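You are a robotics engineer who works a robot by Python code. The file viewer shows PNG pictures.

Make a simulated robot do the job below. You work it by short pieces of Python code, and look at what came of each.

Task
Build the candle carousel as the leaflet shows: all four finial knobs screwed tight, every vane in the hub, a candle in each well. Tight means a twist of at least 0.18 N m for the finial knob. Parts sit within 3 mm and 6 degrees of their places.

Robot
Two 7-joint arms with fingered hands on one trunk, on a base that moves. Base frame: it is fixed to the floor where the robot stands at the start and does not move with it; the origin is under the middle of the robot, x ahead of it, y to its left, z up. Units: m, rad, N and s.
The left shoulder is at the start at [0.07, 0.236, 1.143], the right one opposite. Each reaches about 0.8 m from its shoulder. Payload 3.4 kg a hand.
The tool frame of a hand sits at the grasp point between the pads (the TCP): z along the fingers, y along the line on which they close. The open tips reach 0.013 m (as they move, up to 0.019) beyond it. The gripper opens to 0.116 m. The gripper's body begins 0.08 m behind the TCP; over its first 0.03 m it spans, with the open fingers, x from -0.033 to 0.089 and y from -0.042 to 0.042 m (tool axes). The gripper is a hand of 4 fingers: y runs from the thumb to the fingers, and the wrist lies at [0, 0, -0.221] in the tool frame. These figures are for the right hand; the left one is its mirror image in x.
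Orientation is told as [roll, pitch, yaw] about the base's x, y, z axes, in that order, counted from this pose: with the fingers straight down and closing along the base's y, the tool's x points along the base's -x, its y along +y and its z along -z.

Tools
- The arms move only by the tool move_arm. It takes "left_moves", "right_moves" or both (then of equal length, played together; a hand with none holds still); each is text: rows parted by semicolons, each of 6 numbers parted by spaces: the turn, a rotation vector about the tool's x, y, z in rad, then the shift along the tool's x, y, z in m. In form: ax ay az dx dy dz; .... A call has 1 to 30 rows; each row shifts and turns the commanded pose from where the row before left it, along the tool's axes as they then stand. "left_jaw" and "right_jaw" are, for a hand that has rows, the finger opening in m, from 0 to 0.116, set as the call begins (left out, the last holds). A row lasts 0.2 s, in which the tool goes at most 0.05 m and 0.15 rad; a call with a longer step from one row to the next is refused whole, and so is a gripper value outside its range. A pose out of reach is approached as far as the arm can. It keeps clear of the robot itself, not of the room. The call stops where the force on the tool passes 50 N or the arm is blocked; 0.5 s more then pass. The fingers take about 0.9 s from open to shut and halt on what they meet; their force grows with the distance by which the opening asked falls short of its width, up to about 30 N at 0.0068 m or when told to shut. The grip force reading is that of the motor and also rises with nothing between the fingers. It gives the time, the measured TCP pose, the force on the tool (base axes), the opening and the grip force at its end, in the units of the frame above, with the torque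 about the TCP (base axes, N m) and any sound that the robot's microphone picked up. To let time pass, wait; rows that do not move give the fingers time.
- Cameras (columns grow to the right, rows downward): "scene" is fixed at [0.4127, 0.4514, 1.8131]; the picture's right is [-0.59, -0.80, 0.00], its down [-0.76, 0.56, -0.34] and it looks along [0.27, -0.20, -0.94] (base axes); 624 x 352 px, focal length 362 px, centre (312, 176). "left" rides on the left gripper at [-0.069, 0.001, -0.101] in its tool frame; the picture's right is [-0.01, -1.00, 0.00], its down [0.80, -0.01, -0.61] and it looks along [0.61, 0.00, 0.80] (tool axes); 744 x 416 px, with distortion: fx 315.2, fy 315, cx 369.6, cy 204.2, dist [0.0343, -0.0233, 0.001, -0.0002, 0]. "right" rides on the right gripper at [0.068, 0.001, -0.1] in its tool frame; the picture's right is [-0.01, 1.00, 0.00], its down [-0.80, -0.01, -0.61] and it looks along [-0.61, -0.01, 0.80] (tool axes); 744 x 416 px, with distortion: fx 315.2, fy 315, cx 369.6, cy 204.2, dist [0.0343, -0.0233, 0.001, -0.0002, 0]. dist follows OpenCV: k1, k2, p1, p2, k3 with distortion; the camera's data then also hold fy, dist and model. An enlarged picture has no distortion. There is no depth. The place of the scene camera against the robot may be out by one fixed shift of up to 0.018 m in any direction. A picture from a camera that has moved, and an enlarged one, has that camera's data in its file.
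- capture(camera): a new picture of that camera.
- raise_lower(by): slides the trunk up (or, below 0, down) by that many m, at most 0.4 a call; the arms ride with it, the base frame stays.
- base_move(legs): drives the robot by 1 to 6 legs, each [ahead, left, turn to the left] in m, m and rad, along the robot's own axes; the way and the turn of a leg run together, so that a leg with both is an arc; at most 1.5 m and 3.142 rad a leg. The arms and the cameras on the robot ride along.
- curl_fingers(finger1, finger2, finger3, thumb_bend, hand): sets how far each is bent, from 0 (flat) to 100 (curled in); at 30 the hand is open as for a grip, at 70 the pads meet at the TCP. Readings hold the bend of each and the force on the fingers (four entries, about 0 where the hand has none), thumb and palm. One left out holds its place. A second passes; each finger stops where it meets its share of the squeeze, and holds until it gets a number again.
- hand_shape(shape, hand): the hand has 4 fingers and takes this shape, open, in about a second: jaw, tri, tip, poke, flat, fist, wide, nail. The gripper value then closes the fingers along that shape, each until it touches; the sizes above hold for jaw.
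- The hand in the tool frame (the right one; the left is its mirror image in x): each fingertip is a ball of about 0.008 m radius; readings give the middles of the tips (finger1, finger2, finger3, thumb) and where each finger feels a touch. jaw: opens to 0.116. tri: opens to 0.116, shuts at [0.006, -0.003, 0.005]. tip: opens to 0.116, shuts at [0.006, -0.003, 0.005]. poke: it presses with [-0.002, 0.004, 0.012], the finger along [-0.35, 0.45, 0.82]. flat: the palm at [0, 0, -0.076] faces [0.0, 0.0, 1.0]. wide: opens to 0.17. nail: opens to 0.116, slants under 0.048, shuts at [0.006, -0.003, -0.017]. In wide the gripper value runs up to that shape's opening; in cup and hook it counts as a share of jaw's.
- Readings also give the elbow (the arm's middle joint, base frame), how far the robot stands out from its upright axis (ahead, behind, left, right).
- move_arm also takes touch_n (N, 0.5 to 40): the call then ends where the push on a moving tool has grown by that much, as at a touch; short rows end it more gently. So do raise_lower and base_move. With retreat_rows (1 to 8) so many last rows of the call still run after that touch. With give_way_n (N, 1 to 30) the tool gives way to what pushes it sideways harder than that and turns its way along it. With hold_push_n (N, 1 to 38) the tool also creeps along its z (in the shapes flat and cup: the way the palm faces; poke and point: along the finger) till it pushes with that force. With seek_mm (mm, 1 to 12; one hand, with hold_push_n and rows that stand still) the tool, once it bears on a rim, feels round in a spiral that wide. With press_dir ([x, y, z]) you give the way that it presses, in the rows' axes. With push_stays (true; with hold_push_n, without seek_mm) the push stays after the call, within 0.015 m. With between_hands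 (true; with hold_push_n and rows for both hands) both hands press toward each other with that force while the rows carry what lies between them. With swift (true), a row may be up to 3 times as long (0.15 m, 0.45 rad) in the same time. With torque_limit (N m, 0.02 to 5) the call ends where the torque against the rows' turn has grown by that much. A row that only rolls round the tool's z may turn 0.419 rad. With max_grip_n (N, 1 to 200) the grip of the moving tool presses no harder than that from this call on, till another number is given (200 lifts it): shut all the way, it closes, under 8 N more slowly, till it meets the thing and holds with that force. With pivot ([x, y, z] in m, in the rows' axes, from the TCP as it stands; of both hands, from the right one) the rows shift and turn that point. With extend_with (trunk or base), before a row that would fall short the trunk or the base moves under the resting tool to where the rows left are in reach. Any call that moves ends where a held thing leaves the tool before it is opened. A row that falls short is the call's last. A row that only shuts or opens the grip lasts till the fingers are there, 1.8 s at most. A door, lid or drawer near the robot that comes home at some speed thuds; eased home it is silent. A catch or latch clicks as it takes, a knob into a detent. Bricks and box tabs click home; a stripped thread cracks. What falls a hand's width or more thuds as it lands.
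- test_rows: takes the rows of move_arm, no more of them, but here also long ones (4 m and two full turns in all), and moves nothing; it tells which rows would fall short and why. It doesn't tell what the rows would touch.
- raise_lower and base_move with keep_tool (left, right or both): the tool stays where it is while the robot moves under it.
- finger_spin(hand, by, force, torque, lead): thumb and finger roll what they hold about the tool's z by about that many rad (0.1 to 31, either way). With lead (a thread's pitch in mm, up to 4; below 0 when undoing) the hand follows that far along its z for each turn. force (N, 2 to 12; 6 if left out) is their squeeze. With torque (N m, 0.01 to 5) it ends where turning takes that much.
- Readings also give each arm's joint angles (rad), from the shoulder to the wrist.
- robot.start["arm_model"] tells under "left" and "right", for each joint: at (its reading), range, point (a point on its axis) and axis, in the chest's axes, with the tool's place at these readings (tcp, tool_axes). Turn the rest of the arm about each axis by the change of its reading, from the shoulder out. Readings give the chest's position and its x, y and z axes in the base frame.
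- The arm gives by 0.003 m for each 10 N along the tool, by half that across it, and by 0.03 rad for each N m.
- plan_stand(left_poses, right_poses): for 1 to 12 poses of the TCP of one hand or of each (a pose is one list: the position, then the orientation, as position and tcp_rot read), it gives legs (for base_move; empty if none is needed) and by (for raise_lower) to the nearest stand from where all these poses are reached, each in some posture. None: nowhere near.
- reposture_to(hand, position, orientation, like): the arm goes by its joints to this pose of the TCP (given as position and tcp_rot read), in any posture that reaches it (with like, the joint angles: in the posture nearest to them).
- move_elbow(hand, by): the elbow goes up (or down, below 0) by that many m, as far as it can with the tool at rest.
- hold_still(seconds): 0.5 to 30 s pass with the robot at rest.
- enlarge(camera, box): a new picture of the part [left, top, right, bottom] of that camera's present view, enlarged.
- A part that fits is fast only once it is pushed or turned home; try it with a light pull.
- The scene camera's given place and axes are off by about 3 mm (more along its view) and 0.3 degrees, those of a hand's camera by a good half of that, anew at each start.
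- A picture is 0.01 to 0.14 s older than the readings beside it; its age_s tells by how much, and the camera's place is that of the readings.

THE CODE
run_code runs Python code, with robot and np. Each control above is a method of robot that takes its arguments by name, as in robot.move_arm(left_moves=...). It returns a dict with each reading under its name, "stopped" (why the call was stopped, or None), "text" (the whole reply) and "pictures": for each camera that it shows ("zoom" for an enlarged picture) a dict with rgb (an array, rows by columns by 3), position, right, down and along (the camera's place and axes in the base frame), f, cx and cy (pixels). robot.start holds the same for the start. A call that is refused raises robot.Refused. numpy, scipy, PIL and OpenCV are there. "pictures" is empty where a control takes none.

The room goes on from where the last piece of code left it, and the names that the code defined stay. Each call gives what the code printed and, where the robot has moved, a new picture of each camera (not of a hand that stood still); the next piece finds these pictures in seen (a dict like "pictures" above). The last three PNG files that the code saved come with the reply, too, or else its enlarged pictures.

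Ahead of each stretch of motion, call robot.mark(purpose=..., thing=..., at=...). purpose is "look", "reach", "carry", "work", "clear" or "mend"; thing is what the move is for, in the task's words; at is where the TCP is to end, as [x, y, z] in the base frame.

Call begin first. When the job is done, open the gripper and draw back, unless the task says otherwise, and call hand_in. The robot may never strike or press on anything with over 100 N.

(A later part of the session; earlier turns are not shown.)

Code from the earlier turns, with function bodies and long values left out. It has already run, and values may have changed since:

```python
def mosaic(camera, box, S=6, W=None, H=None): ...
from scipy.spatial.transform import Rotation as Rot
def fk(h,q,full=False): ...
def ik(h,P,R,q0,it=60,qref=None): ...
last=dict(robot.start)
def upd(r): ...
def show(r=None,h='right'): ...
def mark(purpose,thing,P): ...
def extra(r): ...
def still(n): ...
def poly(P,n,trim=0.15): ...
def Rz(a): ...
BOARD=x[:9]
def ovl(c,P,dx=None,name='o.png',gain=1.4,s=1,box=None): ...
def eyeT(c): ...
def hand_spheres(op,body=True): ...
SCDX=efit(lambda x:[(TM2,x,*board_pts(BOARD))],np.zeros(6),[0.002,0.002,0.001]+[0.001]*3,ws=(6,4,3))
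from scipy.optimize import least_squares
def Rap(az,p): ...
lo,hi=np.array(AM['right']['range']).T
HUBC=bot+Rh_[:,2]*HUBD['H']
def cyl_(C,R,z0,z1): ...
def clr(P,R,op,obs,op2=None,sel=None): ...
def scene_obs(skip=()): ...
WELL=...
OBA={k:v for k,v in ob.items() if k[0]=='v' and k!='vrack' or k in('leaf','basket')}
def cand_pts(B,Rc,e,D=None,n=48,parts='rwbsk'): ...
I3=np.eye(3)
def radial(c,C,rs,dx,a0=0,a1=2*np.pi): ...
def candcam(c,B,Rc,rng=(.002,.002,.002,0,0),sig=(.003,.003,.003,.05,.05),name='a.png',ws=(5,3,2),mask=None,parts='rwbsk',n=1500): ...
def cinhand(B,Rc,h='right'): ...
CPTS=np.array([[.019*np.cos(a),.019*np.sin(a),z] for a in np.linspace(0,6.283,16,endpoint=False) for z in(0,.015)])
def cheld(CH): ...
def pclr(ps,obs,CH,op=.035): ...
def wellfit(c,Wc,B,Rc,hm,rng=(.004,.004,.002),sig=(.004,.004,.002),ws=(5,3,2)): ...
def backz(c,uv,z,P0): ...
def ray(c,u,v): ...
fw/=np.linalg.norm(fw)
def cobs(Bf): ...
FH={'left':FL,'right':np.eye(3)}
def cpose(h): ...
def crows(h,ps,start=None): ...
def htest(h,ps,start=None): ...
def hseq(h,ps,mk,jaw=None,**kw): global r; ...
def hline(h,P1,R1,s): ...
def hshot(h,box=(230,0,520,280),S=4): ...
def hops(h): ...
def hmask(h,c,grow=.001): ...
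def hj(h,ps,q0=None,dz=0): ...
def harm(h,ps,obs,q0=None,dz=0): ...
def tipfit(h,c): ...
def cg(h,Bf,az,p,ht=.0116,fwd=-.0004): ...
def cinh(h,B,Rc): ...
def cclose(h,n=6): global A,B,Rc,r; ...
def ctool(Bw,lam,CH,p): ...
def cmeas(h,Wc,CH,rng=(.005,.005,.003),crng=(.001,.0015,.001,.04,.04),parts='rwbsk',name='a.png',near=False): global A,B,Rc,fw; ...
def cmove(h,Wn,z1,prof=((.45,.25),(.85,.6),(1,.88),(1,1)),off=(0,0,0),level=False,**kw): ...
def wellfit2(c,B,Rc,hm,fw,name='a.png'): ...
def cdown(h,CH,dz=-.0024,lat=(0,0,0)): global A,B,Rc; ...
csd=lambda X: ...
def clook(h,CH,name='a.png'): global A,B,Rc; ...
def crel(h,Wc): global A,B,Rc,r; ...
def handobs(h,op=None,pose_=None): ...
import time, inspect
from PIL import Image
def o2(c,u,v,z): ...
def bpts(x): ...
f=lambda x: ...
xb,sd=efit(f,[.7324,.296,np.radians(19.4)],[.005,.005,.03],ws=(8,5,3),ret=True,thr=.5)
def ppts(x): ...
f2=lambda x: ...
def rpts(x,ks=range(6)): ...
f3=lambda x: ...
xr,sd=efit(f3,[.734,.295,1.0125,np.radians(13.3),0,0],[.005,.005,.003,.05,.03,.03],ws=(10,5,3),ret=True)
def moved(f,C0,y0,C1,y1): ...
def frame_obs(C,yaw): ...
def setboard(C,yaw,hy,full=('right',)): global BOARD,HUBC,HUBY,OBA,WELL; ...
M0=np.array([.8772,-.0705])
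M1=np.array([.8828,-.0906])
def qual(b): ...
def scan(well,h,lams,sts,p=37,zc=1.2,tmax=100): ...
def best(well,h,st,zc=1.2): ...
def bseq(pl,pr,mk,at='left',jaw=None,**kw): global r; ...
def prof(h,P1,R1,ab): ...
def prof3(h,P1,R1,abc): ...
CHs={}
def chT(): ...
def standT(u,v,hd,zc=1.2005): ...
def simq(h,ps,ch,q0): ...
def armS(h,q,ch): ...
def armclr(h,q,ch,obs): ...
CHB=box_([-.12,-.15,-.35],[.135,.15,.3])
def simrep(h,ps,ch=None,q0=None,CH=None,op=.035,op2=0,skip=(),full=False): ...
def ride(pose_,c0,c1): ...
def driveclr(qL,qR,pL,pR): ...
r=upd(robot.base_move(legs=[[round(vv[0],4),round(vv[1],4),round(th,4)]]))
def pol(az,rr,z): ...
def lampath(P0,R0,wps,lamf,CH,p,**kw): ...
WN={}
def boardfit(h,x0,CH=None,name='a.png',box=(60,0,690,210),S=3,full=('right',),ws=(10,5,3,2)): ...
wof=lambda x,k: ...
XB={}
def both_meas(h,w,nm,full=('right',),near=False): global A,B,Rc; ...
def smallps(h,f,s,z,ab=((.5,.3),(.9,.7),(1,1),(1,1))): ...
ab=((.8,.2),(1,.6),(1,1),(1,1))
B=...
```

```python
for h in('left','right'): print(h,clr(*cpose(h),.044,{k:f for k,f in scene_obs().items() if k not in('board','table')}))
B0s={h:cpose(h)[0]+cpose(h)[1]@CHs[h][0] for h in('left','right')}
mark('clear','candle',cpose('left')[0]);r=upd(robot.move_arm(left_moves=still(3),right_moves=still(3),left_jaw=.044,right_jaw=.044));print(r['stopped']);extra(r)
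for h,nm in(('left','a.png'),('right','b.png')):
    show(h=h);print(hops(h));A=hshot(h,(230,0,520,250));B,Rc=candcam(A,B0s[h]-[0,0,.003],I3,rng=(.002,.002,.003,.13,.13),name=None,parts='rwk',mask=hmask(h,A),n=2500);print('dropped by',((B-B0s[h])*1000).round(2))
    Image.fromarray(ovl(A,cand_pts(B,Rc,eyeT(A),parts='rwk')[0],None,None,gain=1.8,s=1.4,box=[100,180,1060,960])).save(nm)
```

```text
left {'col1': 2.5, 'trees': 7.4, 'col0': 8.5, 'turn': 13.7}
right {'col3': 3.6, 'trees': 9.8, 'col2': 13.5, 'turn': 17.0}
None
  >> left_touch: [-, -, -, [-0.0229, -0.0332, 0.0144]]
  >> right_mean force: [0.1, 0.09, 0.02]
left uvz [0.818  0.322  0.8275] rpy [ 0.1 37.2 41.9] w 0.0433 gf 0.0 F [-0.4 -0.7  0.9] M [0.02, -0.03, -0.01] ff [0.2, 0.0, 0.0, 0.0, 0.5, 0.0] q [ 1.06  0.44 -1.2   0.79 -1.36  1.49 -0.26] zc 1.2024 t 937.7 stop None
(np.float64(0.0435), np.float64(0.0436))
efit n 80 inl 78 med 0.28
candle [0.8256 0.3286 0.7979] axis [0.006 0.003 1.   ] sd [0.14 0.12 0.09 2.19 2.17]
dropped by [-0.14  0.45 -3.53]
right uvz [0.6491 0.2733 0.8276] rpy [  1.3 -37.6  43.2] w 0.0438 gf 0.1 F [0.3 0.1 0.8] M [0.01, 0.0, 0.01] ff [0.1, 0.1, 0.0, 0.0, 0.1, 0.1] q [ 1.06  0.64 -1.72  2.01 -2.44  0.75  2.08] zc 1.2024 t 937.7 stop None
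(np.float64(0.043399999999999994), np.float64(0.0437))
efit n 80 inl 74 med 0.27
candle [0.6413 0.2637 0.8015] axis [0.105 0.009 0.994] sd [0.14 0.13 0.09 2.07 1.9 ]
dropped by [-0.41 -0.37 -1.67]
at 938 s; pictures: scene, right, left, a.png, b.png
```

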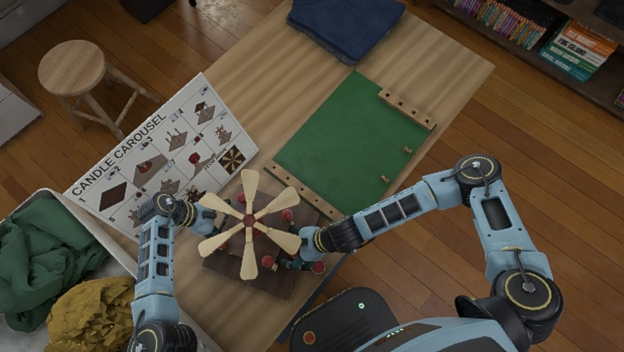

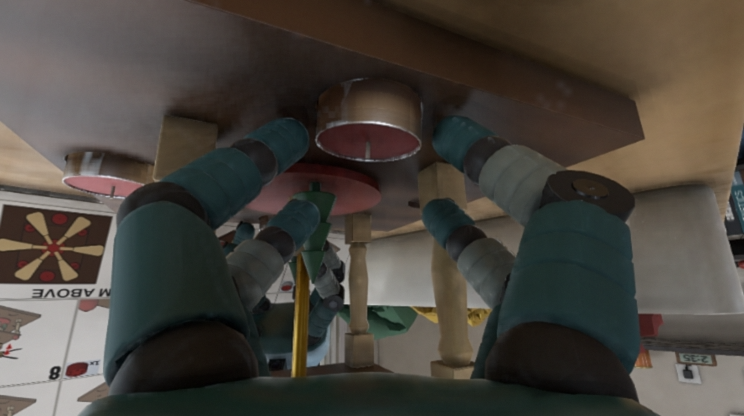

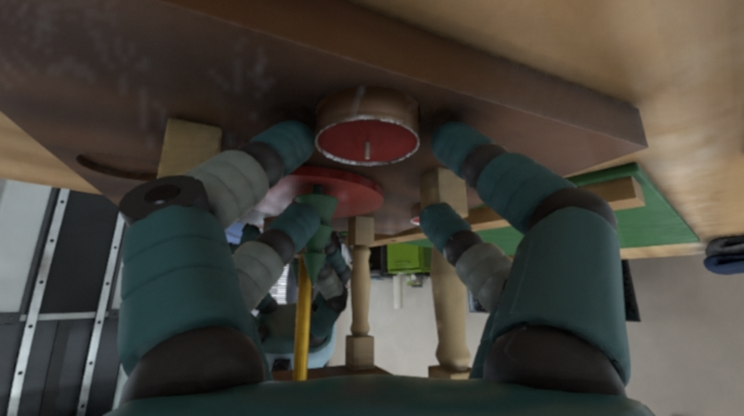

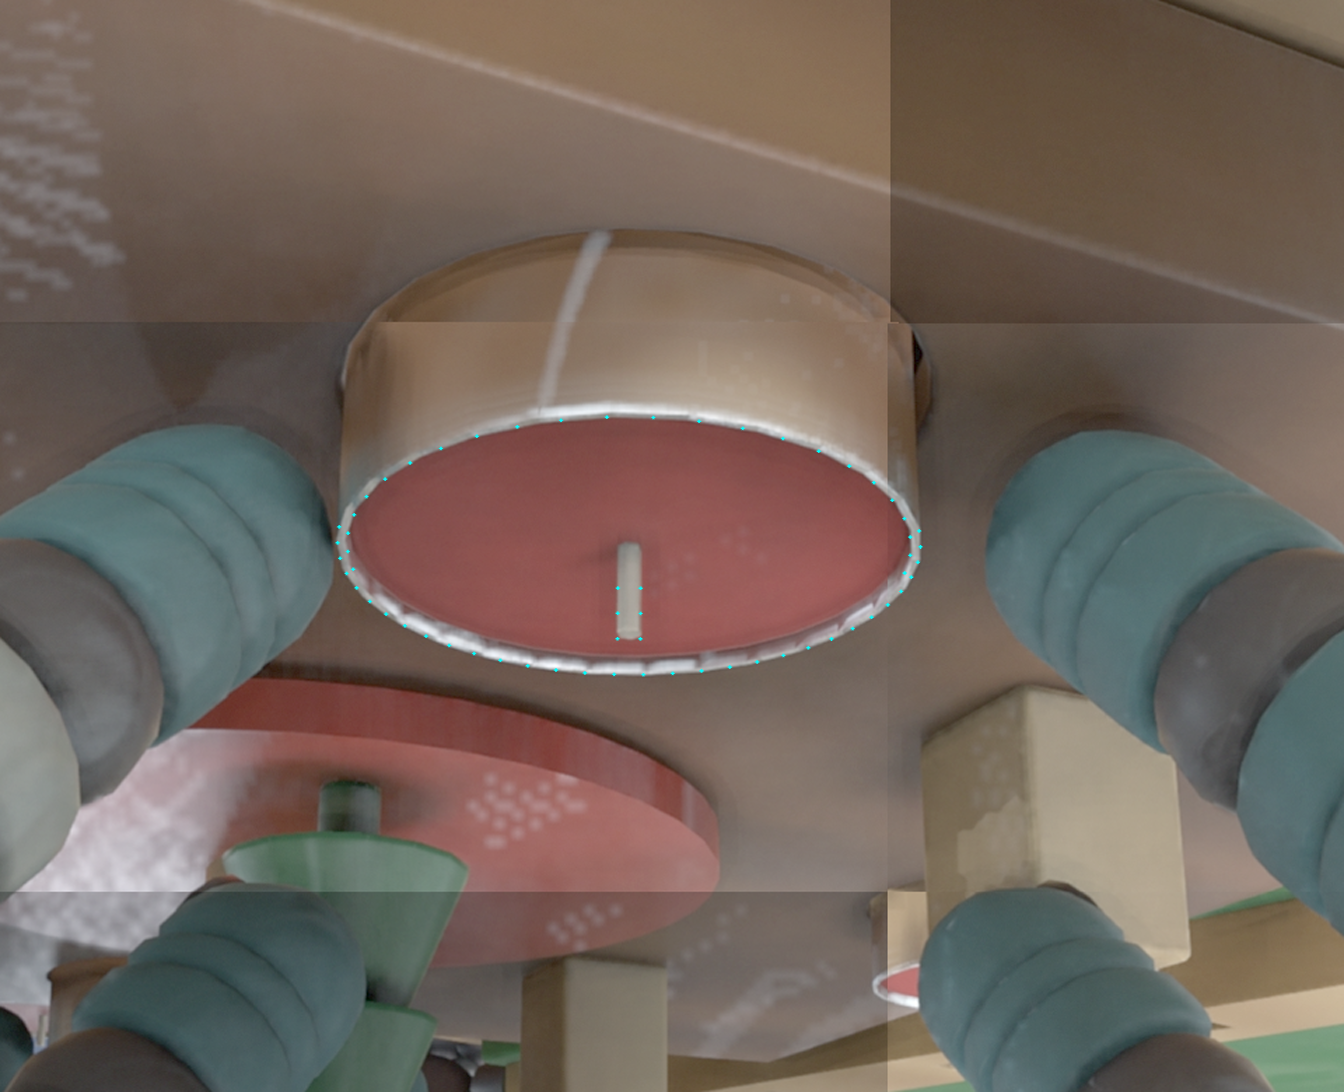

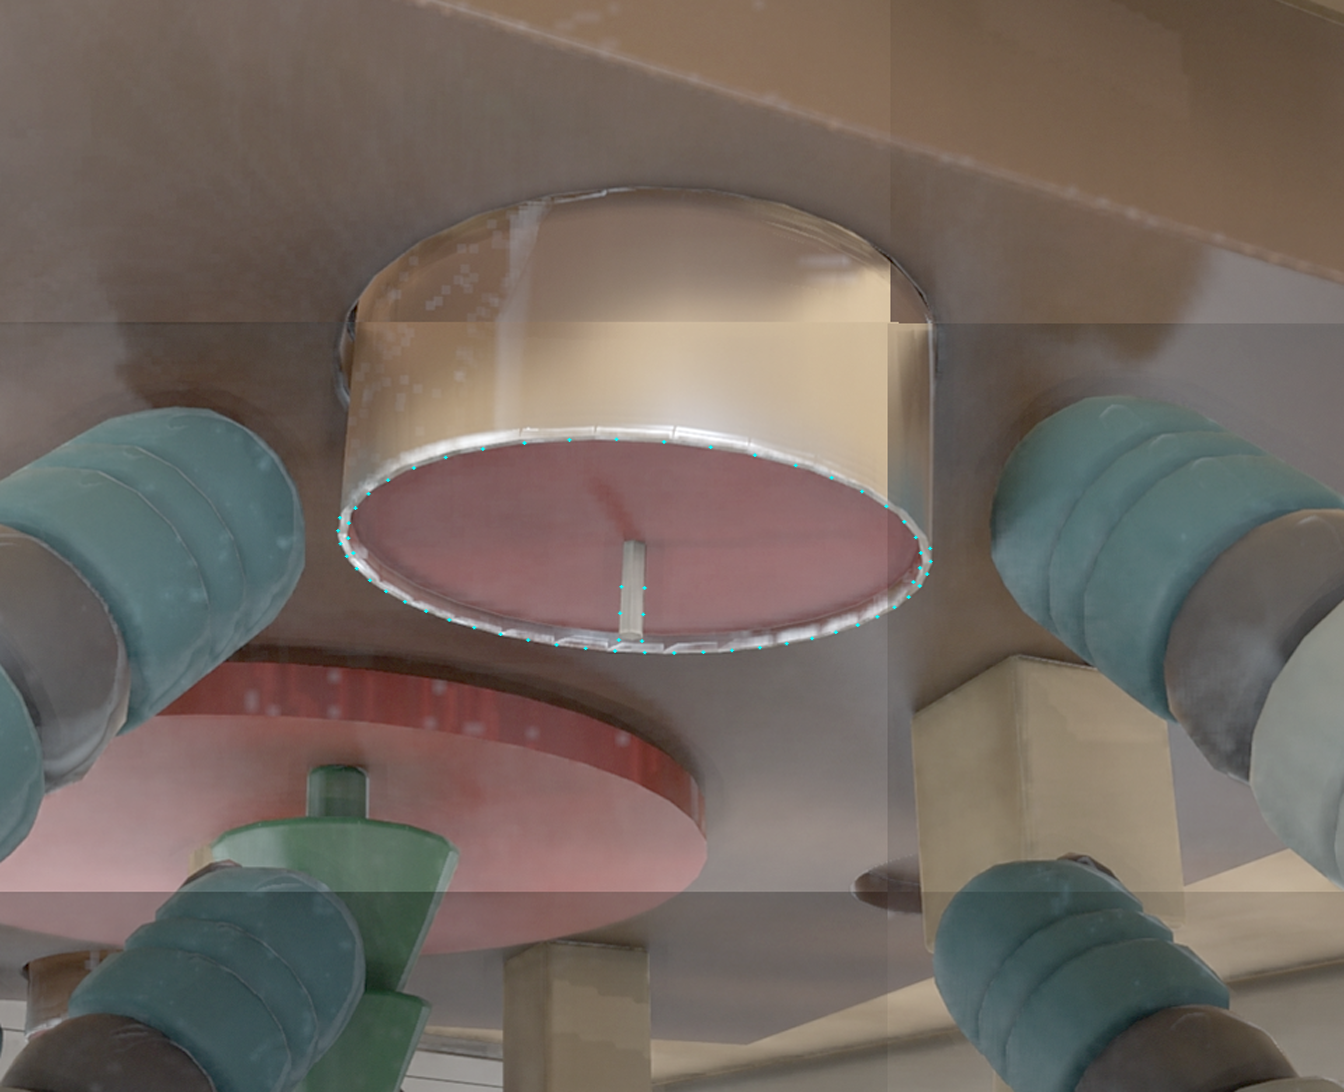

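```python
print(last['clock'])
for h in('left','right'): show(h=h)
o={k:f for k,f in scene_obs().items() if k not in('board','table')}
h='right';P0,R0=cpose(h);fw=R0[:,2]*[1,1,0];fw/=np.linalg.norm(fw);sd_=np.cross(fw,[0,0,1])
A=hshot(h,(230,0,520,250));Bn,Rn_=candcam(A,B,Rc,rng=(.001,.001,.001,.03,.03),name=None,parts='rwk',mask=hmask(h,A));cinh(h,Bn,Rn_);print(last[h+'_fingertips'])
cs=lambda X:cyl_([0,0],.019,0,.015)((X-Bn)@Rn_)
def gaps(P,R_,op):
    S=hand_spheres(op,False);Q=P+S[:,:3]@R_.T;d=cs(Q)-S[:,3];s=(Q-P)@sd_;return round(d[s<0].min()*1000,1),round(d[s>0].min()*1000,1)
for op,f,s in((.0435,0,0),(.0435,-8,5),(.0435,-12,6),(.0395,-6,3.5),(.0395,-10,4.5)):
    P=P0+(fw*f+sd_*s)*1e-3;print(op,f,s,gaps(P,R0,op),clr(P,R0,op,o))
```

```text
937.7
left uvz [0.8156 0.3199 0.8273] rpy [ 0.  37.4 41.9] w 0.0433 gf 0.0 F [-0.4 -0.7  0.9] M [0.02, -0.03, -0.01] ff [0.2, 0.0, 0.0, 0.0, 0.5, 0.0] q [ 1.06  0.44 -1.2   0.79 -1.36  1.49 -0.26] zc 1.2024 t 937.7 stop None
right uvz [0.6512 0.2717 0.8297] rpy [  1.2 -37.7  43.2] w 0.0438 gf 0.1 F [0.3 0.1 0.8] M [0.01, 0.0, 0.01] ff [0.1, 0.1, 0.0, 0.0, 0.1, 0.1] q [ 1.06  0.64 -1.72  2.01 -2.44  0.75  2.08] zc 1.2024 t 937.7 stop None
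efit n 80 inl 75 med 0.25
candle [0.6413 0.2637 0.8015] axis [0.105 0.009 0.994] sd [0.13 0.13 0.09 2.05 1.88]
pinch - candle axis mm: forward -0.64 side 0.21 height 12.96 tilt 42.4 roll -2.9
[[0.0193, 0.0295, 0.005], [-0.019, 0.0298, 0.0051], [-0.0184, -0.0299, 0.0056], [0.0176, -0.0299, 0.004]]
0.0435 0 0 (np.float64(2.7), np.float64(2.7)) {'col3': 3.8, 'trees': 10.0, 'col2': 13.7, 'turn': 16.9}
0.0435 -8 5 (np.float64(-0.9), np.float64(9.0)) {'col3': 3.9, 'trees': 18.4, 'col2': 20.7, 'turn': 21.8}
0.0435 -12 6 (np.float64(-0.3), np.float64(11.2)) {'col3': 6.1, 'trees': 22.5, 'turn': 24.0, 'col2': 24.4}
0.0395 -6 3.5 (np.float64(-2.0), np.float64(5.1)) {'col3': 4.3, 'trees': 16.0, 'col2': 19.1, 'turn': 20.8}
0.0395 -10 4.5 (np.float64(-1.6), np.float64(7.2)) {'col3': 6.1, 'trees': 20.1, 'col2': 22.7, 'turn': 22.8}
at 938 s; pictures: 5022_zoom.png, 5023_zoom.png, 5024_zoom.png
```

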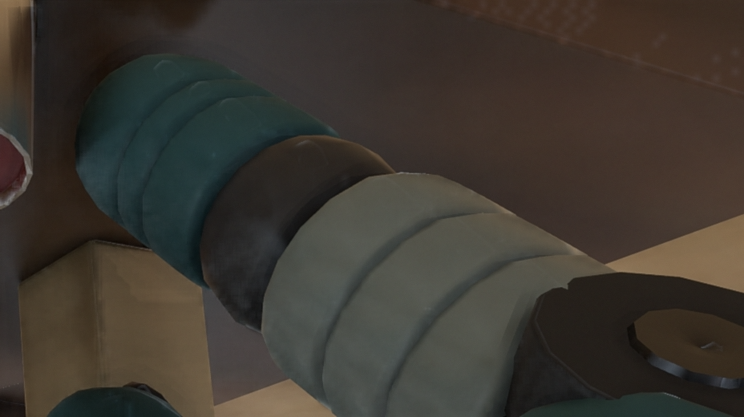

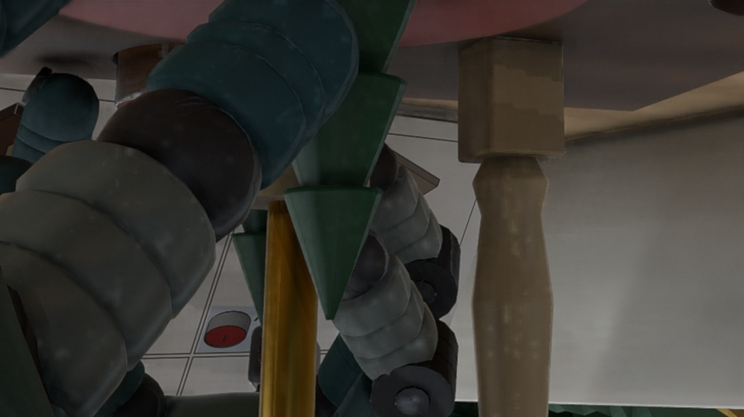

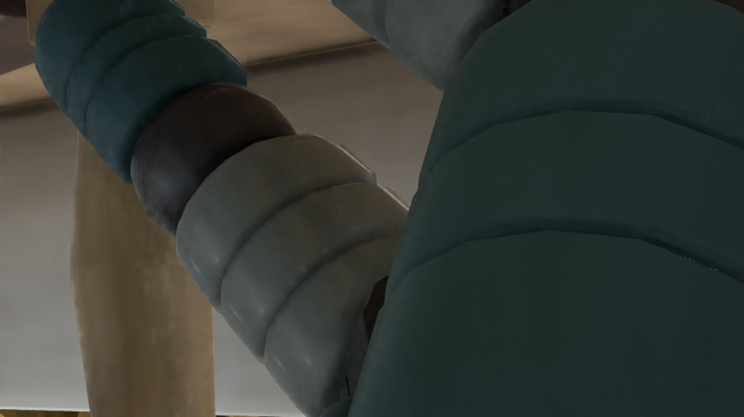

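```python
ps=[(P0+(fw*f+sd_*s+np.array([0,0,z]))*1e-3,R0) for f,s,z in((-4,.8,.3),(-9,3,.5),(-12,5.8,.5),(-12,7.4,.4),(-12,8.3,.3),(-12,8.3,.3),(-14,6.5,.6))]
print([(gaps(P,R_,.0435),list(clr(P,R_,.0435,o).items())[0]) for P,R_ in ps])
hseq(h,ps,('mend','candle'),touch_n=3.5);print(r['stopped'])
A=hshot(h,(230,0,520,250));B,Rc=candcam(A,Bn-[0,0,.001],I3,rng=(.003,.003,.003,.13,.13),name=None,parts='rwk',mask=hmask(h,A),n=3000)
Image.fromarray(ovl(A,cand_pts(B,Rc,eyeT(A),parts='rwk')[0],None,None,gain=1.8,s=1.4,box=[100,180,1060,960])).save('a.png')
```

```text
[((np.float64(2.3), np.float64(4.0)), ('col3', 4.9)), ((np.float64(1.3), np.float64(7.4)), ('col3', 6.0)), ((np.float64(-0.1), np.float64(11.0)), ('col3', 6.2)), ((np.float64(-1.5), np.float64(12.5)), ('col3', 5.2)), ((np.float64(-2.3), np.float64(13.4)), ('col3', 4.7)), ((np.float64(-2.3), np.float64(13.4)), ('col3', 4.7)), ((np.float64(0.3), np.float64(12.4)), ('col3', 7.4))]
right uvz [0.6437 0.2577 0.8287] rpy [  1.3 -37.6  43.2] w 0.0438 gf 0.0 F [-0.6 -0.7  0.2] M [-0.04, -0.01, -0.02] ff [0.0, 0.0, 0.0, 0.0, 0.1, 0.1] q [ 1.07  0.69 -1.72  2.04 -2.42  0.73  2.05] zc 1.2024 t 939.6 stop None
  >> left_touch: [-, -, -, [-0.0227, -0.0323, 0.0135]]
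None
efit n 66 inl 64 med 0.29
candle [0.6418 0.2644 0.7983] axis [-0.003 -0.     1.   ] sd [0.32 0.29 0.19 2.88 2.75]
at 940 s; pictures: scene, right, a.png
```

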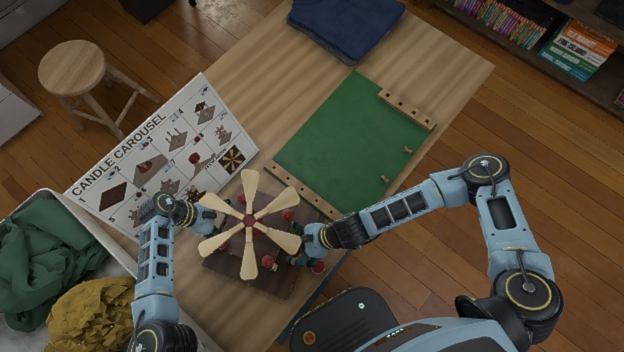

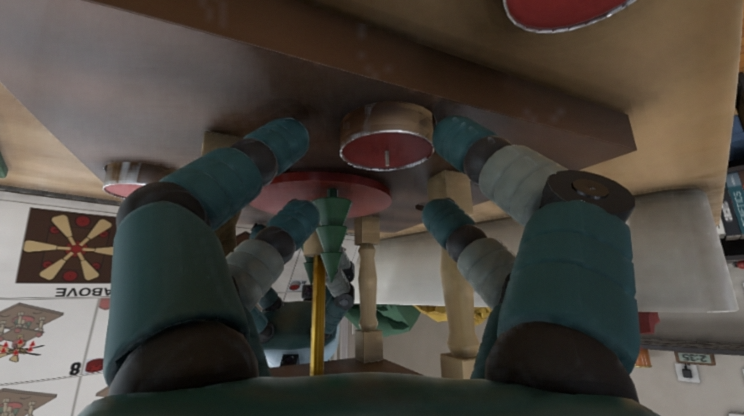

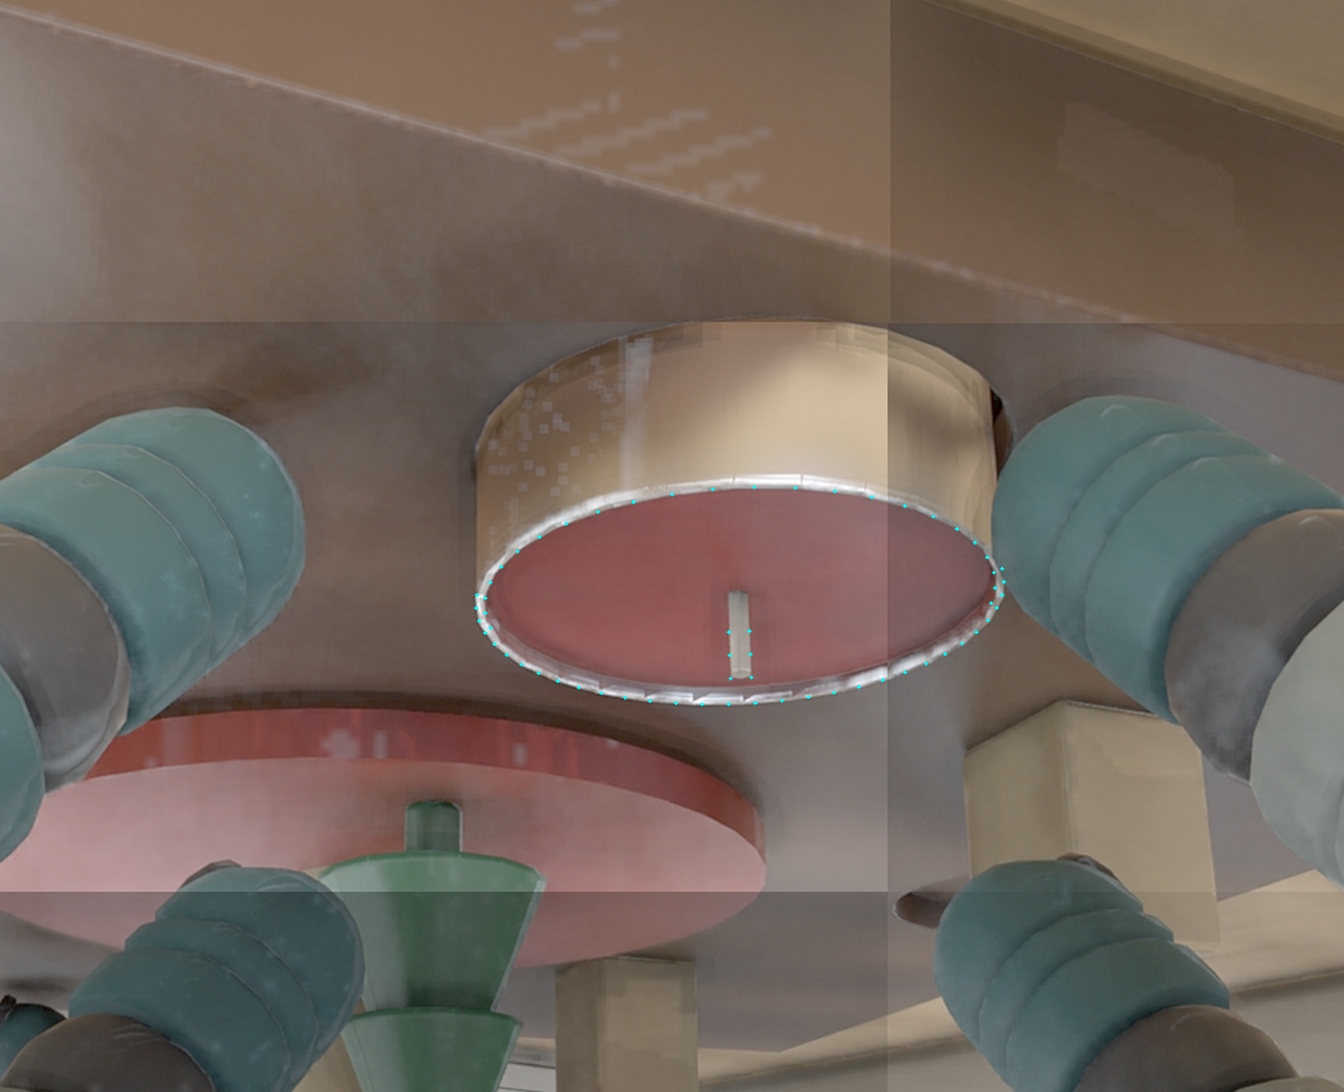

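```python
setboard([.7345,.297],xb[2],xr[3],full=('right','near','far'));C4=np.array([.568,.2537,.7818])
from scipy.optimize import minimize
def lam_p(R_): return np.degrees(np.arctan2(-R_[1,2],-R_[0,2])),np.degrees(np.arccos(-R_[2,2]))
def optpath(x0,x1,mids,op,obs,cap=.03,op2=None,CH=None,ramp=(.5,.5),n=36,wl=1.,it=40,wa=.0015):
    # rows: u v z lam p; a smooth curve through the rows, kept clear by up to cap
    S=hand_spheres(op)
    if op2 is not None:
        S2=hand_spheres(op2);m=(S[:,0]<-.01)&(S[:,2]>-.08);S[m]=S2[m]
    if CH is not None: S=np.r_[S,np.c_[cheld(CH),np.zeros(len(CPTS))]]
    sc=np.array([1,1,1,wa,wa]);k=len(mids);from scipy.interpolate import CubicSpline
    X0=np.array([x0,*mids,x1],float);t=np.r_[0,np.cumsum(np.linalg.norm(np.diff(X0*sc,axis=0),axis=1))];t/=t[-1];tt=np.linspace(0,1,n)
    cur=lambda z,tt=tt:CubicSpline(t,np.r_[[x0],z.reshape(k,5)/sc,[x1]],bc_type='natural')(tt)
    def dist(Y):
        Q=np.concatenate([y[:3]+S[:,:3]@Rap(y[3],-y[4]).T for y in Y]);return np.array([(f(Q).reshape(len(Y),-1)-S[:,3]).min(1) for f in obs.values()])
    D0=dist(X0[[0,-1]])
    def res(z):
        Y=cur(z);s=np.r_[0,np.cumsum(np.linalg.norm(np.diff(Y[:,:3],axis=0),axis=1))];D=dist(Y)
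        want=np.minimum(cap,np.minimum(D0[:,:1]+ramp[0]*s,D0[:,1:]+ramp[1]*(s[-1]-s)))
        return np.r_[(np.maximum(0,want-D)*4).ravel(),wl*np.diff(Y*sc,axis=0).ravel(),4*np.diff(Y*sc,2,axis=0).ravel()]
    o=least_squares(res,(np.array(mids,float)*sc).ravel(),x_scale=.02,diff_step=None,max_nfev=it);print('cost',round(o.cost,5),(o.x.reshape(k,5)/sc).round(3).tolist())
    return lambda tt:cur(o.x,tt)
def timed(cv,R0,R1,vmax=.04,wmax=.12,n=None,ease=.25,f0=0,f1=1):
    f=np.linspace(f0,f1,300);Y=cv(f);dt=np.maximum(np.linalg.norm(np.diff(Y[:,:3],axis=0),axis=1)/vmax,np.radians(np.linalg.norm(np.diff(Y[:,3:],axis=0),axis=1))/wmax);T=np.r_[0,np.cumsum(dt)]
    n=n or min(30,int(np.ceil(T[-1]/(1-ease))));tt=np.linspace(0,1,2001);v=np.minimum(1,np.minimum(tt,1-tt)/ease);x=np.cumsum(v);x/=x[-1];ff=np.interp(np.interp(np.arange(1,n+1)/n,tt,x)*T[-1],T,f)
    ya,yb=cv(np.array([f0,1]));ra=Rot.from_matrix(Rap(ya[3],-ya[4]).T@R0).as_rotvec();rb=Rot.from_matrix(Rap(yb[3],-yb[4]).T@R1).as_rotvec()
    return [(y[:3],Rap(y[3],-y[4])@Rot.from_rotvec(ra+(rb-ra)*(a-f0)/(1-f0)).as_matrix()) for y,a in zip(cv(ff),ff)]
t0=time.time();hshot('left',(300,100,440,180));PL0,RL0=cpose('left');l0,p0=lam_p(RL0);print(PL0,l0,p0)
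Pg,Rg=cg('left',C4,92,33);Ph=Pg+[-.008,.016,.03]
ob={k:f for k,f in scene_obs().items() if k not in('mat','vrack','crack','rest1','rest2','wr','v240','v300','knob0','knob3','hub')}
cvL=optpath(np.r_[PL0,l0,p0],np.r_[Ph,92,33],[[.835,.34,.848,44,37],[.82,.41,.87,52,37],[.72,.44,.89,70,35],[.60,.39,.88,92,33]],.044,ob,ramp=(.4,.4),it=25)
pl=timed(cvL,RL0,Rg);simrep('left',pl,op=.044,op2=None,full=True);print(time.time()-t0)
```

```text
[0.8154 0.32   0.8272] 41.8383449527683 37.3592640603626
cost 0.00584 [[0.842, 0.345, 0.842, 46.098, 35.322], [0.845, 0.404, 0.864, 59.948, 29.838], [0.739, 0.439, 0.879, 88.422, 25.76], [0.58, 0.373, 0.89, 105.685, 32.386]]
left n 21 arm (13, 'v120') end (13, 'v120') chest 15 hand (2.2, 'board') held  m 0.00 j4 err 0.0350 step 0.27 q [ 0.63  0.75 -1.39  2.28 -2.56  1.07  1.87] E [0.603 0.677 1.028]
 arm [(28, 'v60'), (36, 'v60'), (50, 'v60'), (55, 'leaf'), (70, 'leaf'), (91, 'v60'), (85, 'v60'), (76, 'v60'), (71, 'v60'), (77, 'v60'), (87, 'v60'), (100, 'v120'), (99, 'v120'), (80, 'v120'), (59, 'v120'), (49, 'v120'), (51, 'wash'), (34, 'v120'), (21, 'v120'), (15, 'v120'), (13, 'v120')] 
 hand [(2.2, 'board'), (5.9, 'wf'), (13.9, 'board'), (23.9, 'board'), (29.5, 'col1'), (29.8, 'col1'), (29.7, 'col1'), (31.3, 'col1'), (31.4, 'wash'), (28.9, 'col1'), (33.9, 'wash'), (42.7, 'wash'), (39.8, 'v120'), (34.5, 'col2'), (30.9, 'plate'), (29.2, 'plate'), (34.9, 'plate'), (30.1, 'board'), (23.6, 'board'), (20.6, 'board'), (19.8, 'board')] 
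 held 
22.76009511947632
at 940 s; pictures: 5036_zoom.png
```

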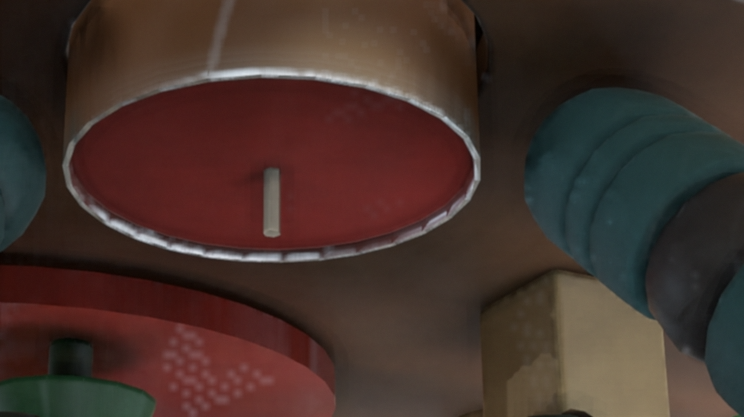

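```python
t0=time.time()
def stq(h,P,R_,ch,q0,step=.1):
    # the best posture along the elbow's circle, from q0's branch
    C,Ax=ch;Pc,Rc_=Ax.T@(P-C),Ax.T@R_@FH[h];q,e=ik(h,Pc,Rc_,q0,it=150)
    if e>1e-3: return None
    out=[q];o={k:f for k,f in scene_obs().items() if k in OBA or k=='wash'}
    for sg in(1,-1):
        qq=q.copy();pv=None
        for it in range(16):
            p,Rt,pts,ax=fk(h,qq,1);nv=np.linalg.svd(np.r_[np.cross(ax,p-pts).T,ax.T])[2][-1];nv=nv*(np.sign(nv@pv) if pv is not None else sg);pv=nv
            q2,e2=ik(h,Pc,Rc_,np.clip(qq+nv*step*1.5,lo,hi))
            if e2>1e-3 or abs(q2-qq).max()<.02: break
            qq=q2;out.append(qq)
    rs=[(min((q-lo).min(),(hi-q).min()),armclr(h,q,ch,o)[0],float((CHB((armS(h,q,ch)[:10,:3]-C)@Ax)-.05).min())*1000,q) for q in out]
    return max(rs,key=lambda t:min(t[0]/.3,t[1]/35,t[2]/30)+t[0]*.3)
fm=lambda b:'--' if b is None else f'm{b[0]:.2f} a{b[1]:.0f} c{b[2]:.0f} q7 {b[3][6]:.1f}'
qs=np.array([0.63,0.75,-1.39,2.1,-2.4,1.07,1.6])
TG=[cg('left',C4,92,33),cg('left',C4,105,33),(np.array([.60,.37,.885]),Rap(100,-32)),cg('left',WELL['left'],102,33)]
for st in((.276,.371,-20.3,1.2),(.276,.371,-20.3,1.28),(.276,.371,-5,1.2),(.25,.33,-5,1.2),(.25,.28,0,1.2),(.22,.28,0,1.2),(.25,.20,0,1.2),(.25,.28,0,1.26),(.25,.25,12,1.2)):
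    print(st,' | '.join(fm(stq('left',P,R_,standT(*st),qs)) for P,R_ in TG))
print(time.time()-t0)
```

```text
(0.276, 0.371, -20.3, 1.2) m0.29 a22 c88 q7 2.2 | m0.11 a33 c67 q7 2.5 | -- | m0.37 a47 c175 q7 1.8
(0.276, 0.371, -20.3, 1.28) m0.17 a20 c80 q7 2.1 | -- | m0.16 a84 c35 q7 0.8 | m0.60 a48 c174 q7 1.7
(0.276, 0.371, -5, 1.2) m0.43 a23 c102 q7 2.2 | m0.30 a35 c78 q7 2.2 | m0.16 a74 c108 q7 2.3 | m0.61 a46 c184 q7 1.5
(0.25, 0.33, -5, 1.2) m0.29 a24 c26 q7 1.0 | m0.36 a38 c96 q7 2.1 | m0.19 a67 c37 q7 0.8 | m0.67 a40 c205 q7 1.2
(0.25, 0.28, 0, 1.2) m0.36 a27 c30 q7 0.9 | m0.35 a39 c61 q7 1.5 | m0.23 a70 c77 q7 0.8 | m0.73 a35 c200 q7 0.9
(0.22, 0.28, 0, 1.2) m0.35 a30 c28 q7 0.8 | m0.36 a42 c60 q7 1.3 | m0.34 a65 c118 q7 0.9 | m0.87 a34 c219 q7 0.9
(0.25, 0.2, 0, 1.2) m0.38 a34 c43 q7 0.6 | m0.32 a38 c104 q7 2.1 | m0.24 a84 c138 q7 0.7 | m0.75 a32 c230 q7 0.7
(0.25, 0.28, 0, 1.26) m0.35 a30 c25 q7 0.8 | m0.34 a38 c69 q7 1.5 | m0.36 a83 c58 q7 0.6 | m0.89 a34 c206 q7 0.9
(0.25, 0.25, 12, 1.2) m0.46 a30 c36 q7 0.8 | m0.39 a45 c44 q7 1.1 | m0.42 a73 c117 q7 0.8 | m0.96 a32 c203 q7 0.8
6.862065076828003
at 940 s; pictures: none, as the robot has not moved
```

```python
t0=time.time();c2=chT();S3=(.228,.205,1.);c3=standT(*S3,c2[0][2])
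def legfor(ca,cb):
    ha,hb=[np.arctan2(c[1][1,0],c[1][0,0]) for c in(ca,cb)];th=hb-ha;d=Rz(-ha)@((cb[0]-ca[0])*[1,1,0]);vv=Rz(-th/2)@d/np.sinc(th/2/np.pi);return vv,th,ha
def along(ca,cb,k):
    vv,th,ha=legfor(ca,cb);return ca[0]+Rz(ha+th*k/2)@vv*k*np.sinc(th*k/2/np.pi),Rz(th*k)@ca[1]
KS=np.linspace(0,1,9);CK=[along(c2,c3,k) for k in KS];o=scene_obs()
def rideclr(y,op=.044,obs=ob):
    return [next(iter(clr(*ride((y[:3],Rap(y[3],-y[4])),c2,ck),op,obs).items()))[::-1] for ck in CK]
best_=[]
for u in(.83,.85):
  for v in(.42,.44):
    for z in(.89,.92):
      for lam in(50,62):
        for p in(24,30):
            y=np.array([u,v,z,lam,p]);best_.append((min(rideclr(y)),y.tolist()))
best_.sort(key=lambda t:-t[0][0]);print(*best_[:8],sep='\n');print(time.time()-t0)
```

```text
((41.6, 'wash'), [0.85, 0.44, 0.92, 50.0, 24.0])
((40.9, 'wash'), [0.85, 0.44, 0.92, 62.0, 24.0])
((38.2, 'plate'), [0.83, 0.44, 0.92, 62.0, 24.0])
((31.5, 'plate'), [0.83, 0.44, 0.92, 50.0, 24.0])
((30.2, 'wash'), [0.83, 0.44, 0.92, 50.0, 30.0])
((30.2, 'plate'), [0.85, 0.42, 0.92, 62.0, 30.0])
((29.7, 'plate'), [0.85, 0.42, 0.92, 62.0, 24.0])
((29.1, 'wash'), [0.83, 0.44, 0.92, 62.0, 30.0])
2.3097190856933594
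at 940 s; pictures: none, as the robot has not moved
```

```python
t0=time.time()
yA=np.array([.85,.44,.92,56,25.]);PA,RA=yA[:3],Rap(yA[3],-yA[4])
cv1=optpath(np.r_[PL0,l0,p0],yA,[[.822,.326,.838,42,37],[.848,.36,.86,46,34]],.044,ob,ramp=(.4,.4),it=20,n=24,wa=.002)
pl=timed(cv1,RL0,RA,vmax=.03);qL=simrep('left',pl,op=.044,op2=None,full=True)
print('ride',[armclr('left',qL,ck,o) for ck in CK],rideclr(yA))
PA2,RA2=ride((PA,RA),c2,c3);Pg,Rg=cg('left',C4,97,33);Ph=Pg+[-.008,.018,.03];print(PA2,lam_p(RA2))
cv2_=optpath(np.r_[PA2,lam_p(RA2)],np.r_[Ph,97,33],[[.66,.44,.905,88,28],[.575,.37,.88,97,32]],.044,ob,ramp=(.4,.4),it=20,n=28,wa=.003)
pl2=timed(cv2_,RA2,Rg);qL2=simrep('left',pl2,c3,qL,op=.044,op2=None,full=True)
qL3=simrep('left',[(Ph+(Pg-Ph)*k,Rg) for k in(.3,.6,1)],c3,qL2,op=.044,op2=None,full=True)
print(time.time()-t0)
```

```text
cost 0.00076 [[0.826, 0.328, 0.833, 43.107, 37.239], [0.852, 0.361, 0.858, 48.232, 34.268]]
left n 8 arm (30, 'v60') end (118, 'leaf') chest 190 hand (3.1, 'wf') held  m 0.50 j6 err 0.0001 step 0.14 q [ 1.13  0.91 -1.16  1.32 -1.41  1.51  0.1 ] E [0.655 0.694 1.133]
 arm [(30, 'v60'), (46, 'v60'), (53, 'leaf'), (63, 'leaf'), (79, 'leaf'), (98, 'leaf'), (113, 'leaf'), (118, 'leaf')] 
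 hand [(3.1, 'wf'), (12.3, 'board'), (27.2, 'board'), (32.4, 'col1'), (39.4, 'col1'), (43.2, 'plate'), (49.5, 'plate'), (52.7, 'plate')] 
 held 
ride [(118, 'leaf'), (122, 'wash'), (122, 'wash'), (122, 'wash'), (120, 'v60'), (118, 'v60'), (118, 'v60'), (119, 'v60'), (121, 'v60')] [(52.7, 'plate'), (51.2, 'plate'), (52.5, 'plate'), (48.7, 'wash'), (45.2, 'wash'), (42.6, 'wash'), (40.8, 'wash'), (39.7, 'wash'), (39.0, 'wash')]
[0.7373 0.4784 0.9215] (np.float64(77.6320497214204), np.float64(24.95741118029168))
cost 0.00235 [[0.647, 0.43, 0.908, 85.089, 28.345], [0.558, 0.355, 0.89, 93.082, 31.679]]
left n 12 arm (25, 'v120') end (25, 'v120') chest 125 hand (18.7, 'board') held  m 0.20 j4 err 0.0001 step 0.18 q [ 0.74  0.94 -1.35  2.18 -2.05  0.91  1.26] E [0.416 0.648 1.073]
 arm [(120, 'v60'), (117, 'v60'), (117, 'v60'), (117, 'v120'), (109, 'v120'), (102, 'v120'), (94, 'v120'), (81, 'v120'), (55, 'v120'), (36, 'v120'), (27, 'v120'), (25, 'v120')] 
 hand [(39.7, 'wash'), (37.9, 'wash'), (38.1, 'wash'), (44.0, 'wash'), (31.6, 'v120'), (31.4, 'plate'), (30.8, 'plate'), (30.0, 'plate'), (38.0, 'plate'), (27.5, 'board'), (20.5, 'board'), (18.7, 'board')] 
 held 
left n 3 arm (24, 'v120') end (28, 'v120') chest 126 hand (1.0, 'c4') held  m 0.37 j4 err 0.0000 step 0.05 q [ 0.72  0.84 -1.38  2.06 -2.1   0.87  1.25] E [0.426 0.629 1.054]
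 arm [(24, 'v120'), (25, 'v120'), (28, 'v120')] 
 hand [(11.9, 'c4'), (4.0, 'c4'), (1.0, 'c4')] 
 held 
11.11812448501587
at 940 s; pictures: none, as the robot has not moved
```

```python
t0=time.time()
mt=mosaic('scene',[255,150,375,245],S=6);mt['kind']='scene';mt['dx']=SCDX
cs_=np.array([[.885,.156,.804],[.553,.156,.804],[.553,.124,.804],[.885,.124,.804]]);cs_=(cs_-np.r_[M0,0])@Rz(np.radians(1.6)).T+np.r_[M1,0]
ovl(mt,poly(cs_,30,.01)[0],SCDX,'a.png',gain=1.4,s=1.5)
hshot('right',(300,100,440,180));PR0,RR0=cpose('right');lr0,pr0=lam_p(RR0);lr0%=360;print(PR0,lr0,pr0)
def pushpose(C,yaw,off,gap,dl=0,p=42,z=.7945):
    R_=Rap(np.degrees(yaw)-90+dl,-p);tip=np.r_[C[:2],z]+Rz(yaw)@[off,-.125-gap,0];return tip-R_@[.019,0,.004],R_
o=scene_obs()
for off in(-.035,-.045):
  for dl in(0,-20,20):
    for p in(36,42):
        P,R_=pushpose(BOARD,BOARD[3],off,.012,dl,p);print(off,dl,p,clr(P,R_,0.,o),fm(stq('right',P,R_,c3,np.array([1.1,.8,-1.7,1.5,-1.6,.8,.8]))))
print(time.time()-t0)
```

```text
[0.6455 0.2573 0.8291] 225.19263582905728 37.5164849555517
-0.035 0 36 {'vrack': 0.2, 'wr': 2.0, 'board': 2.7, 'table': 3.4} m0.78 a83 c192 q7 0.0
-0.035 0 42 {'vrack': -1.9, 'board': 2.4, 'table': 3.6, 'wr': 4.2} m0.78 a106 c185 q7 -0.1
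-0.035 -20 36 {'wr': -3.5, 'board': -0.8, 'table': 3.4, 'vrack': 3.8} m0.94 a75 c202 q7 0.5
-0.035 -20 42 {'board': -1.1, 'wr': -0.1, 'vrack': 1.5, 'table': 3.6} m0.96 a97 c202 q7 0.4
-0.035 20 36 {'vrack': -2.7, 'board': -0.8, 'mat': 2.9, 'table': 3.4} m0.48 a63 c156 q7 -0.4
-0.035 20 42 {'vrack': -4.3, 'board': -1.1, 'mat': 2.6, 'table': 3.6} --
-0.045 0 36 {'vrack': -1.8, 'mat': 2.7, 'board': 2.7, 'table': 3.4} m0.83 a81 c192 q7 0.1
-0.045 0 42 {'vrack': -3.5, 'mat': 2.4, 'board': 2.4, 'table': 3.6} m0.83 a104 c192 q7 -0.1
-0.045 -20 36 {'board': -0.8, 'vrack': 1.5, 'wr': 1.6, 'table': 3.4} m0.98 a77 c210 q7 0.5
-0.045 -20 42 {'board': -1.1, 'vrack': -0.7, 'table': 3.6, 'mat': 4.2} m1.01 a99 c211 q7 0.4
-0.045 20 36 {'vrack': -4.5, 'board': -0.8, 'mat': 1.0, 'table': 3.4} m0.58 a67 c164 q7 -0.3
-0.045 20 42 {'vrack': -5.9, 'board': -1.1, 'mat': 0.8, 'table': 3.6} m0.34 a83 c150 q7 -0.5
12.55680799484253
at 940 s; pictures: a.png
```

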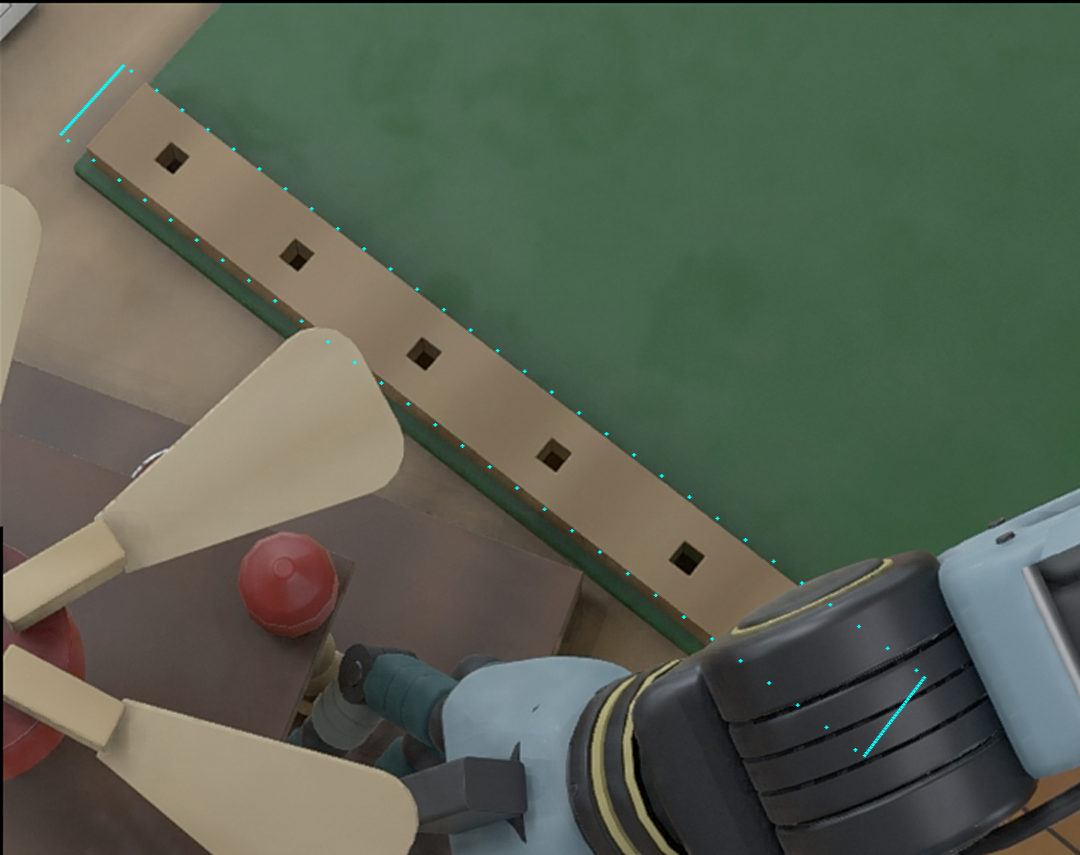

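```python
t0=time.time()
for off,dl,p,z in((-.045,-15,38,.799),(-.05,-15,36,.799),(-.04,-10,40,.799)):
    P,R_=pushpose(BOARD,BOARD[3],off,.014,dl,p,z);print(off,dl,p,clr(P,R_,0.,o))
Pp,Rp=pushpose(BOARD,BOARD[3],-.045,.014,-15,38,.799);PB,RB=ride((Pp+[-.01,-.025,.055],Rp),c3,c2);lb,pb=lam_p(RB);print(PB,lb%360,pb)
obr={k:f for k,f in o.items() if k not in('basket','wash','leaf','wf','crack','rest1','rest2','v0','v60','knob1','col1','hub')}
cvr=optpath(np.r_[PR0,lr0,pr0],np.r_[PB,lb%360,pb],[[.63,.245,.845,225,37.5],[.61,.19,.875,232,38]],.044,obr,ramp=(.4,.4),it=20,n=24,wa=.002)
n_=max(len(timed(cvr,RR0,RB,vmax=.03)),len(pl));pr=timed(cvr,RR0,RB,n=n_);pl=timed(cv1,RL0,RA,n=n_)
qR=simrep('right',pr,op=.044,op2=None,full=True);qL=simrep('left',pl,op=.044,op2=None,full=True)
print([armclr('right',qR,ck,o) for ck in CK],rideclr(np.r_[PB,lb,pb],obs=obr));print(time.time()-t0)
for h,ps in(('left',pl),('right',pr)): print(h,[((P-cpose(h)[0])*1000).round(1).tolist() for P,R_ in ps[:4]])
```

```text
-0.045 -15 38 {'board': 1.8, 'vrack': 2.4, 'mat': 6.0, 'wr': 7.3}
-0.05 -15 36 {'vrack': 2.0, 'board': 2.0, 'mat': 5.0, 'table': 7.9}
-0.04 -10 40 {'vrack': 1.8, 'board': 2.6, 'wr': 6.5, 'mat': 6.6}
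[0.717  0.127  0.8674] 253.26978533889212 38.005501787630386
cost 0.00127 [[0.636, 0.249, 0.843, 223.272, 39.988], [0.618, 0.213, 0.856, 227.326, 42.197]]
right n 9 arm (74, 'v180') end (119, 'v240') chest 117 hand (4.6, 'wn') held  m 0.32 j4 err 0.0002 step 0.42 q [ 1.34  0.71 -1.74  1.47 -1.08  0.87  0.4 ] E [ 0.407 -0.099  1.145]
 arm [(74, 'v180'), (96, 'v180'), (126, 'v240'), (134, 'v240'), (128, 'v240'), (120, 'v240'), (118, 'v240'), (118, 'v240'), (119, 'v240')] 
 hand [(4.6, 'wn'), (18.3, 'col3'), (28.4, 'board'), (31.0, 'board'), (33.7, 'board'), (34.6, 'vrack'), (37.0, 'vrack'), (38.6, 'vrack'), (39.2, 'vrack')] 
 held 
left n 9 arm (29, 'v60') end (118, 'leaf') chest 189 hand (2.8, 'board') held  m 0.50 j6 err 0.0001 step 0.13 q [ 1.13  0.91 -1.16  1.32 -1.41  1.51  0.1 ] E [0.655 0.694 1.133]
 arm [(29, 'v60'), (41, 'v60'), (51, 'leaf'), (58, 'leaf'), (70, 'leaf'), (85, 'leaf'), (102, 'leaf'), (114, 'leaf'), (118, 'leaf')] 
 hand [(2.8, 'board'), (9.6, 'board'), (21.9, 'board'), (29.8, 'col1'), (35.4, 'col1'), (40.4, 'col1'), (44.3, 'plate'), (50.1, 'plate'), (52.7, 'plate')] 
 held 
[(119, 'v240'), (118, 'v240'), (117, 'v240'), (117, 'v240'), (116, 'v240'), (115, 'v240'), (114, 'v240'), (113, 'v240'), (112, 'v240')] [(39.3, 'vrack'), (39.3, 'vrack'), (39.3, 'vrack'), (39.3, 'vrack'), (39.3, 'vrack'), (39.3, 'vrack'), (39.3, 'vrack'), (39.3, 'vrack'), (39.3, 'vrack')]
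7.0435967445373535
left [[4.0, 3.1, 2.1], [15.3, 12.8, 8.8], [29.1, 28.5, 20.8], [38.5, 46.1, 34.9]]
right [[-3.1, -2.8, 5.2], [-14.6, -14.3, 18.9], [-27.8, -40.9, 26.5], [-19.3, -64.0, 29.5]]
at 940 s; pictures: none, as the robot has not moved
```

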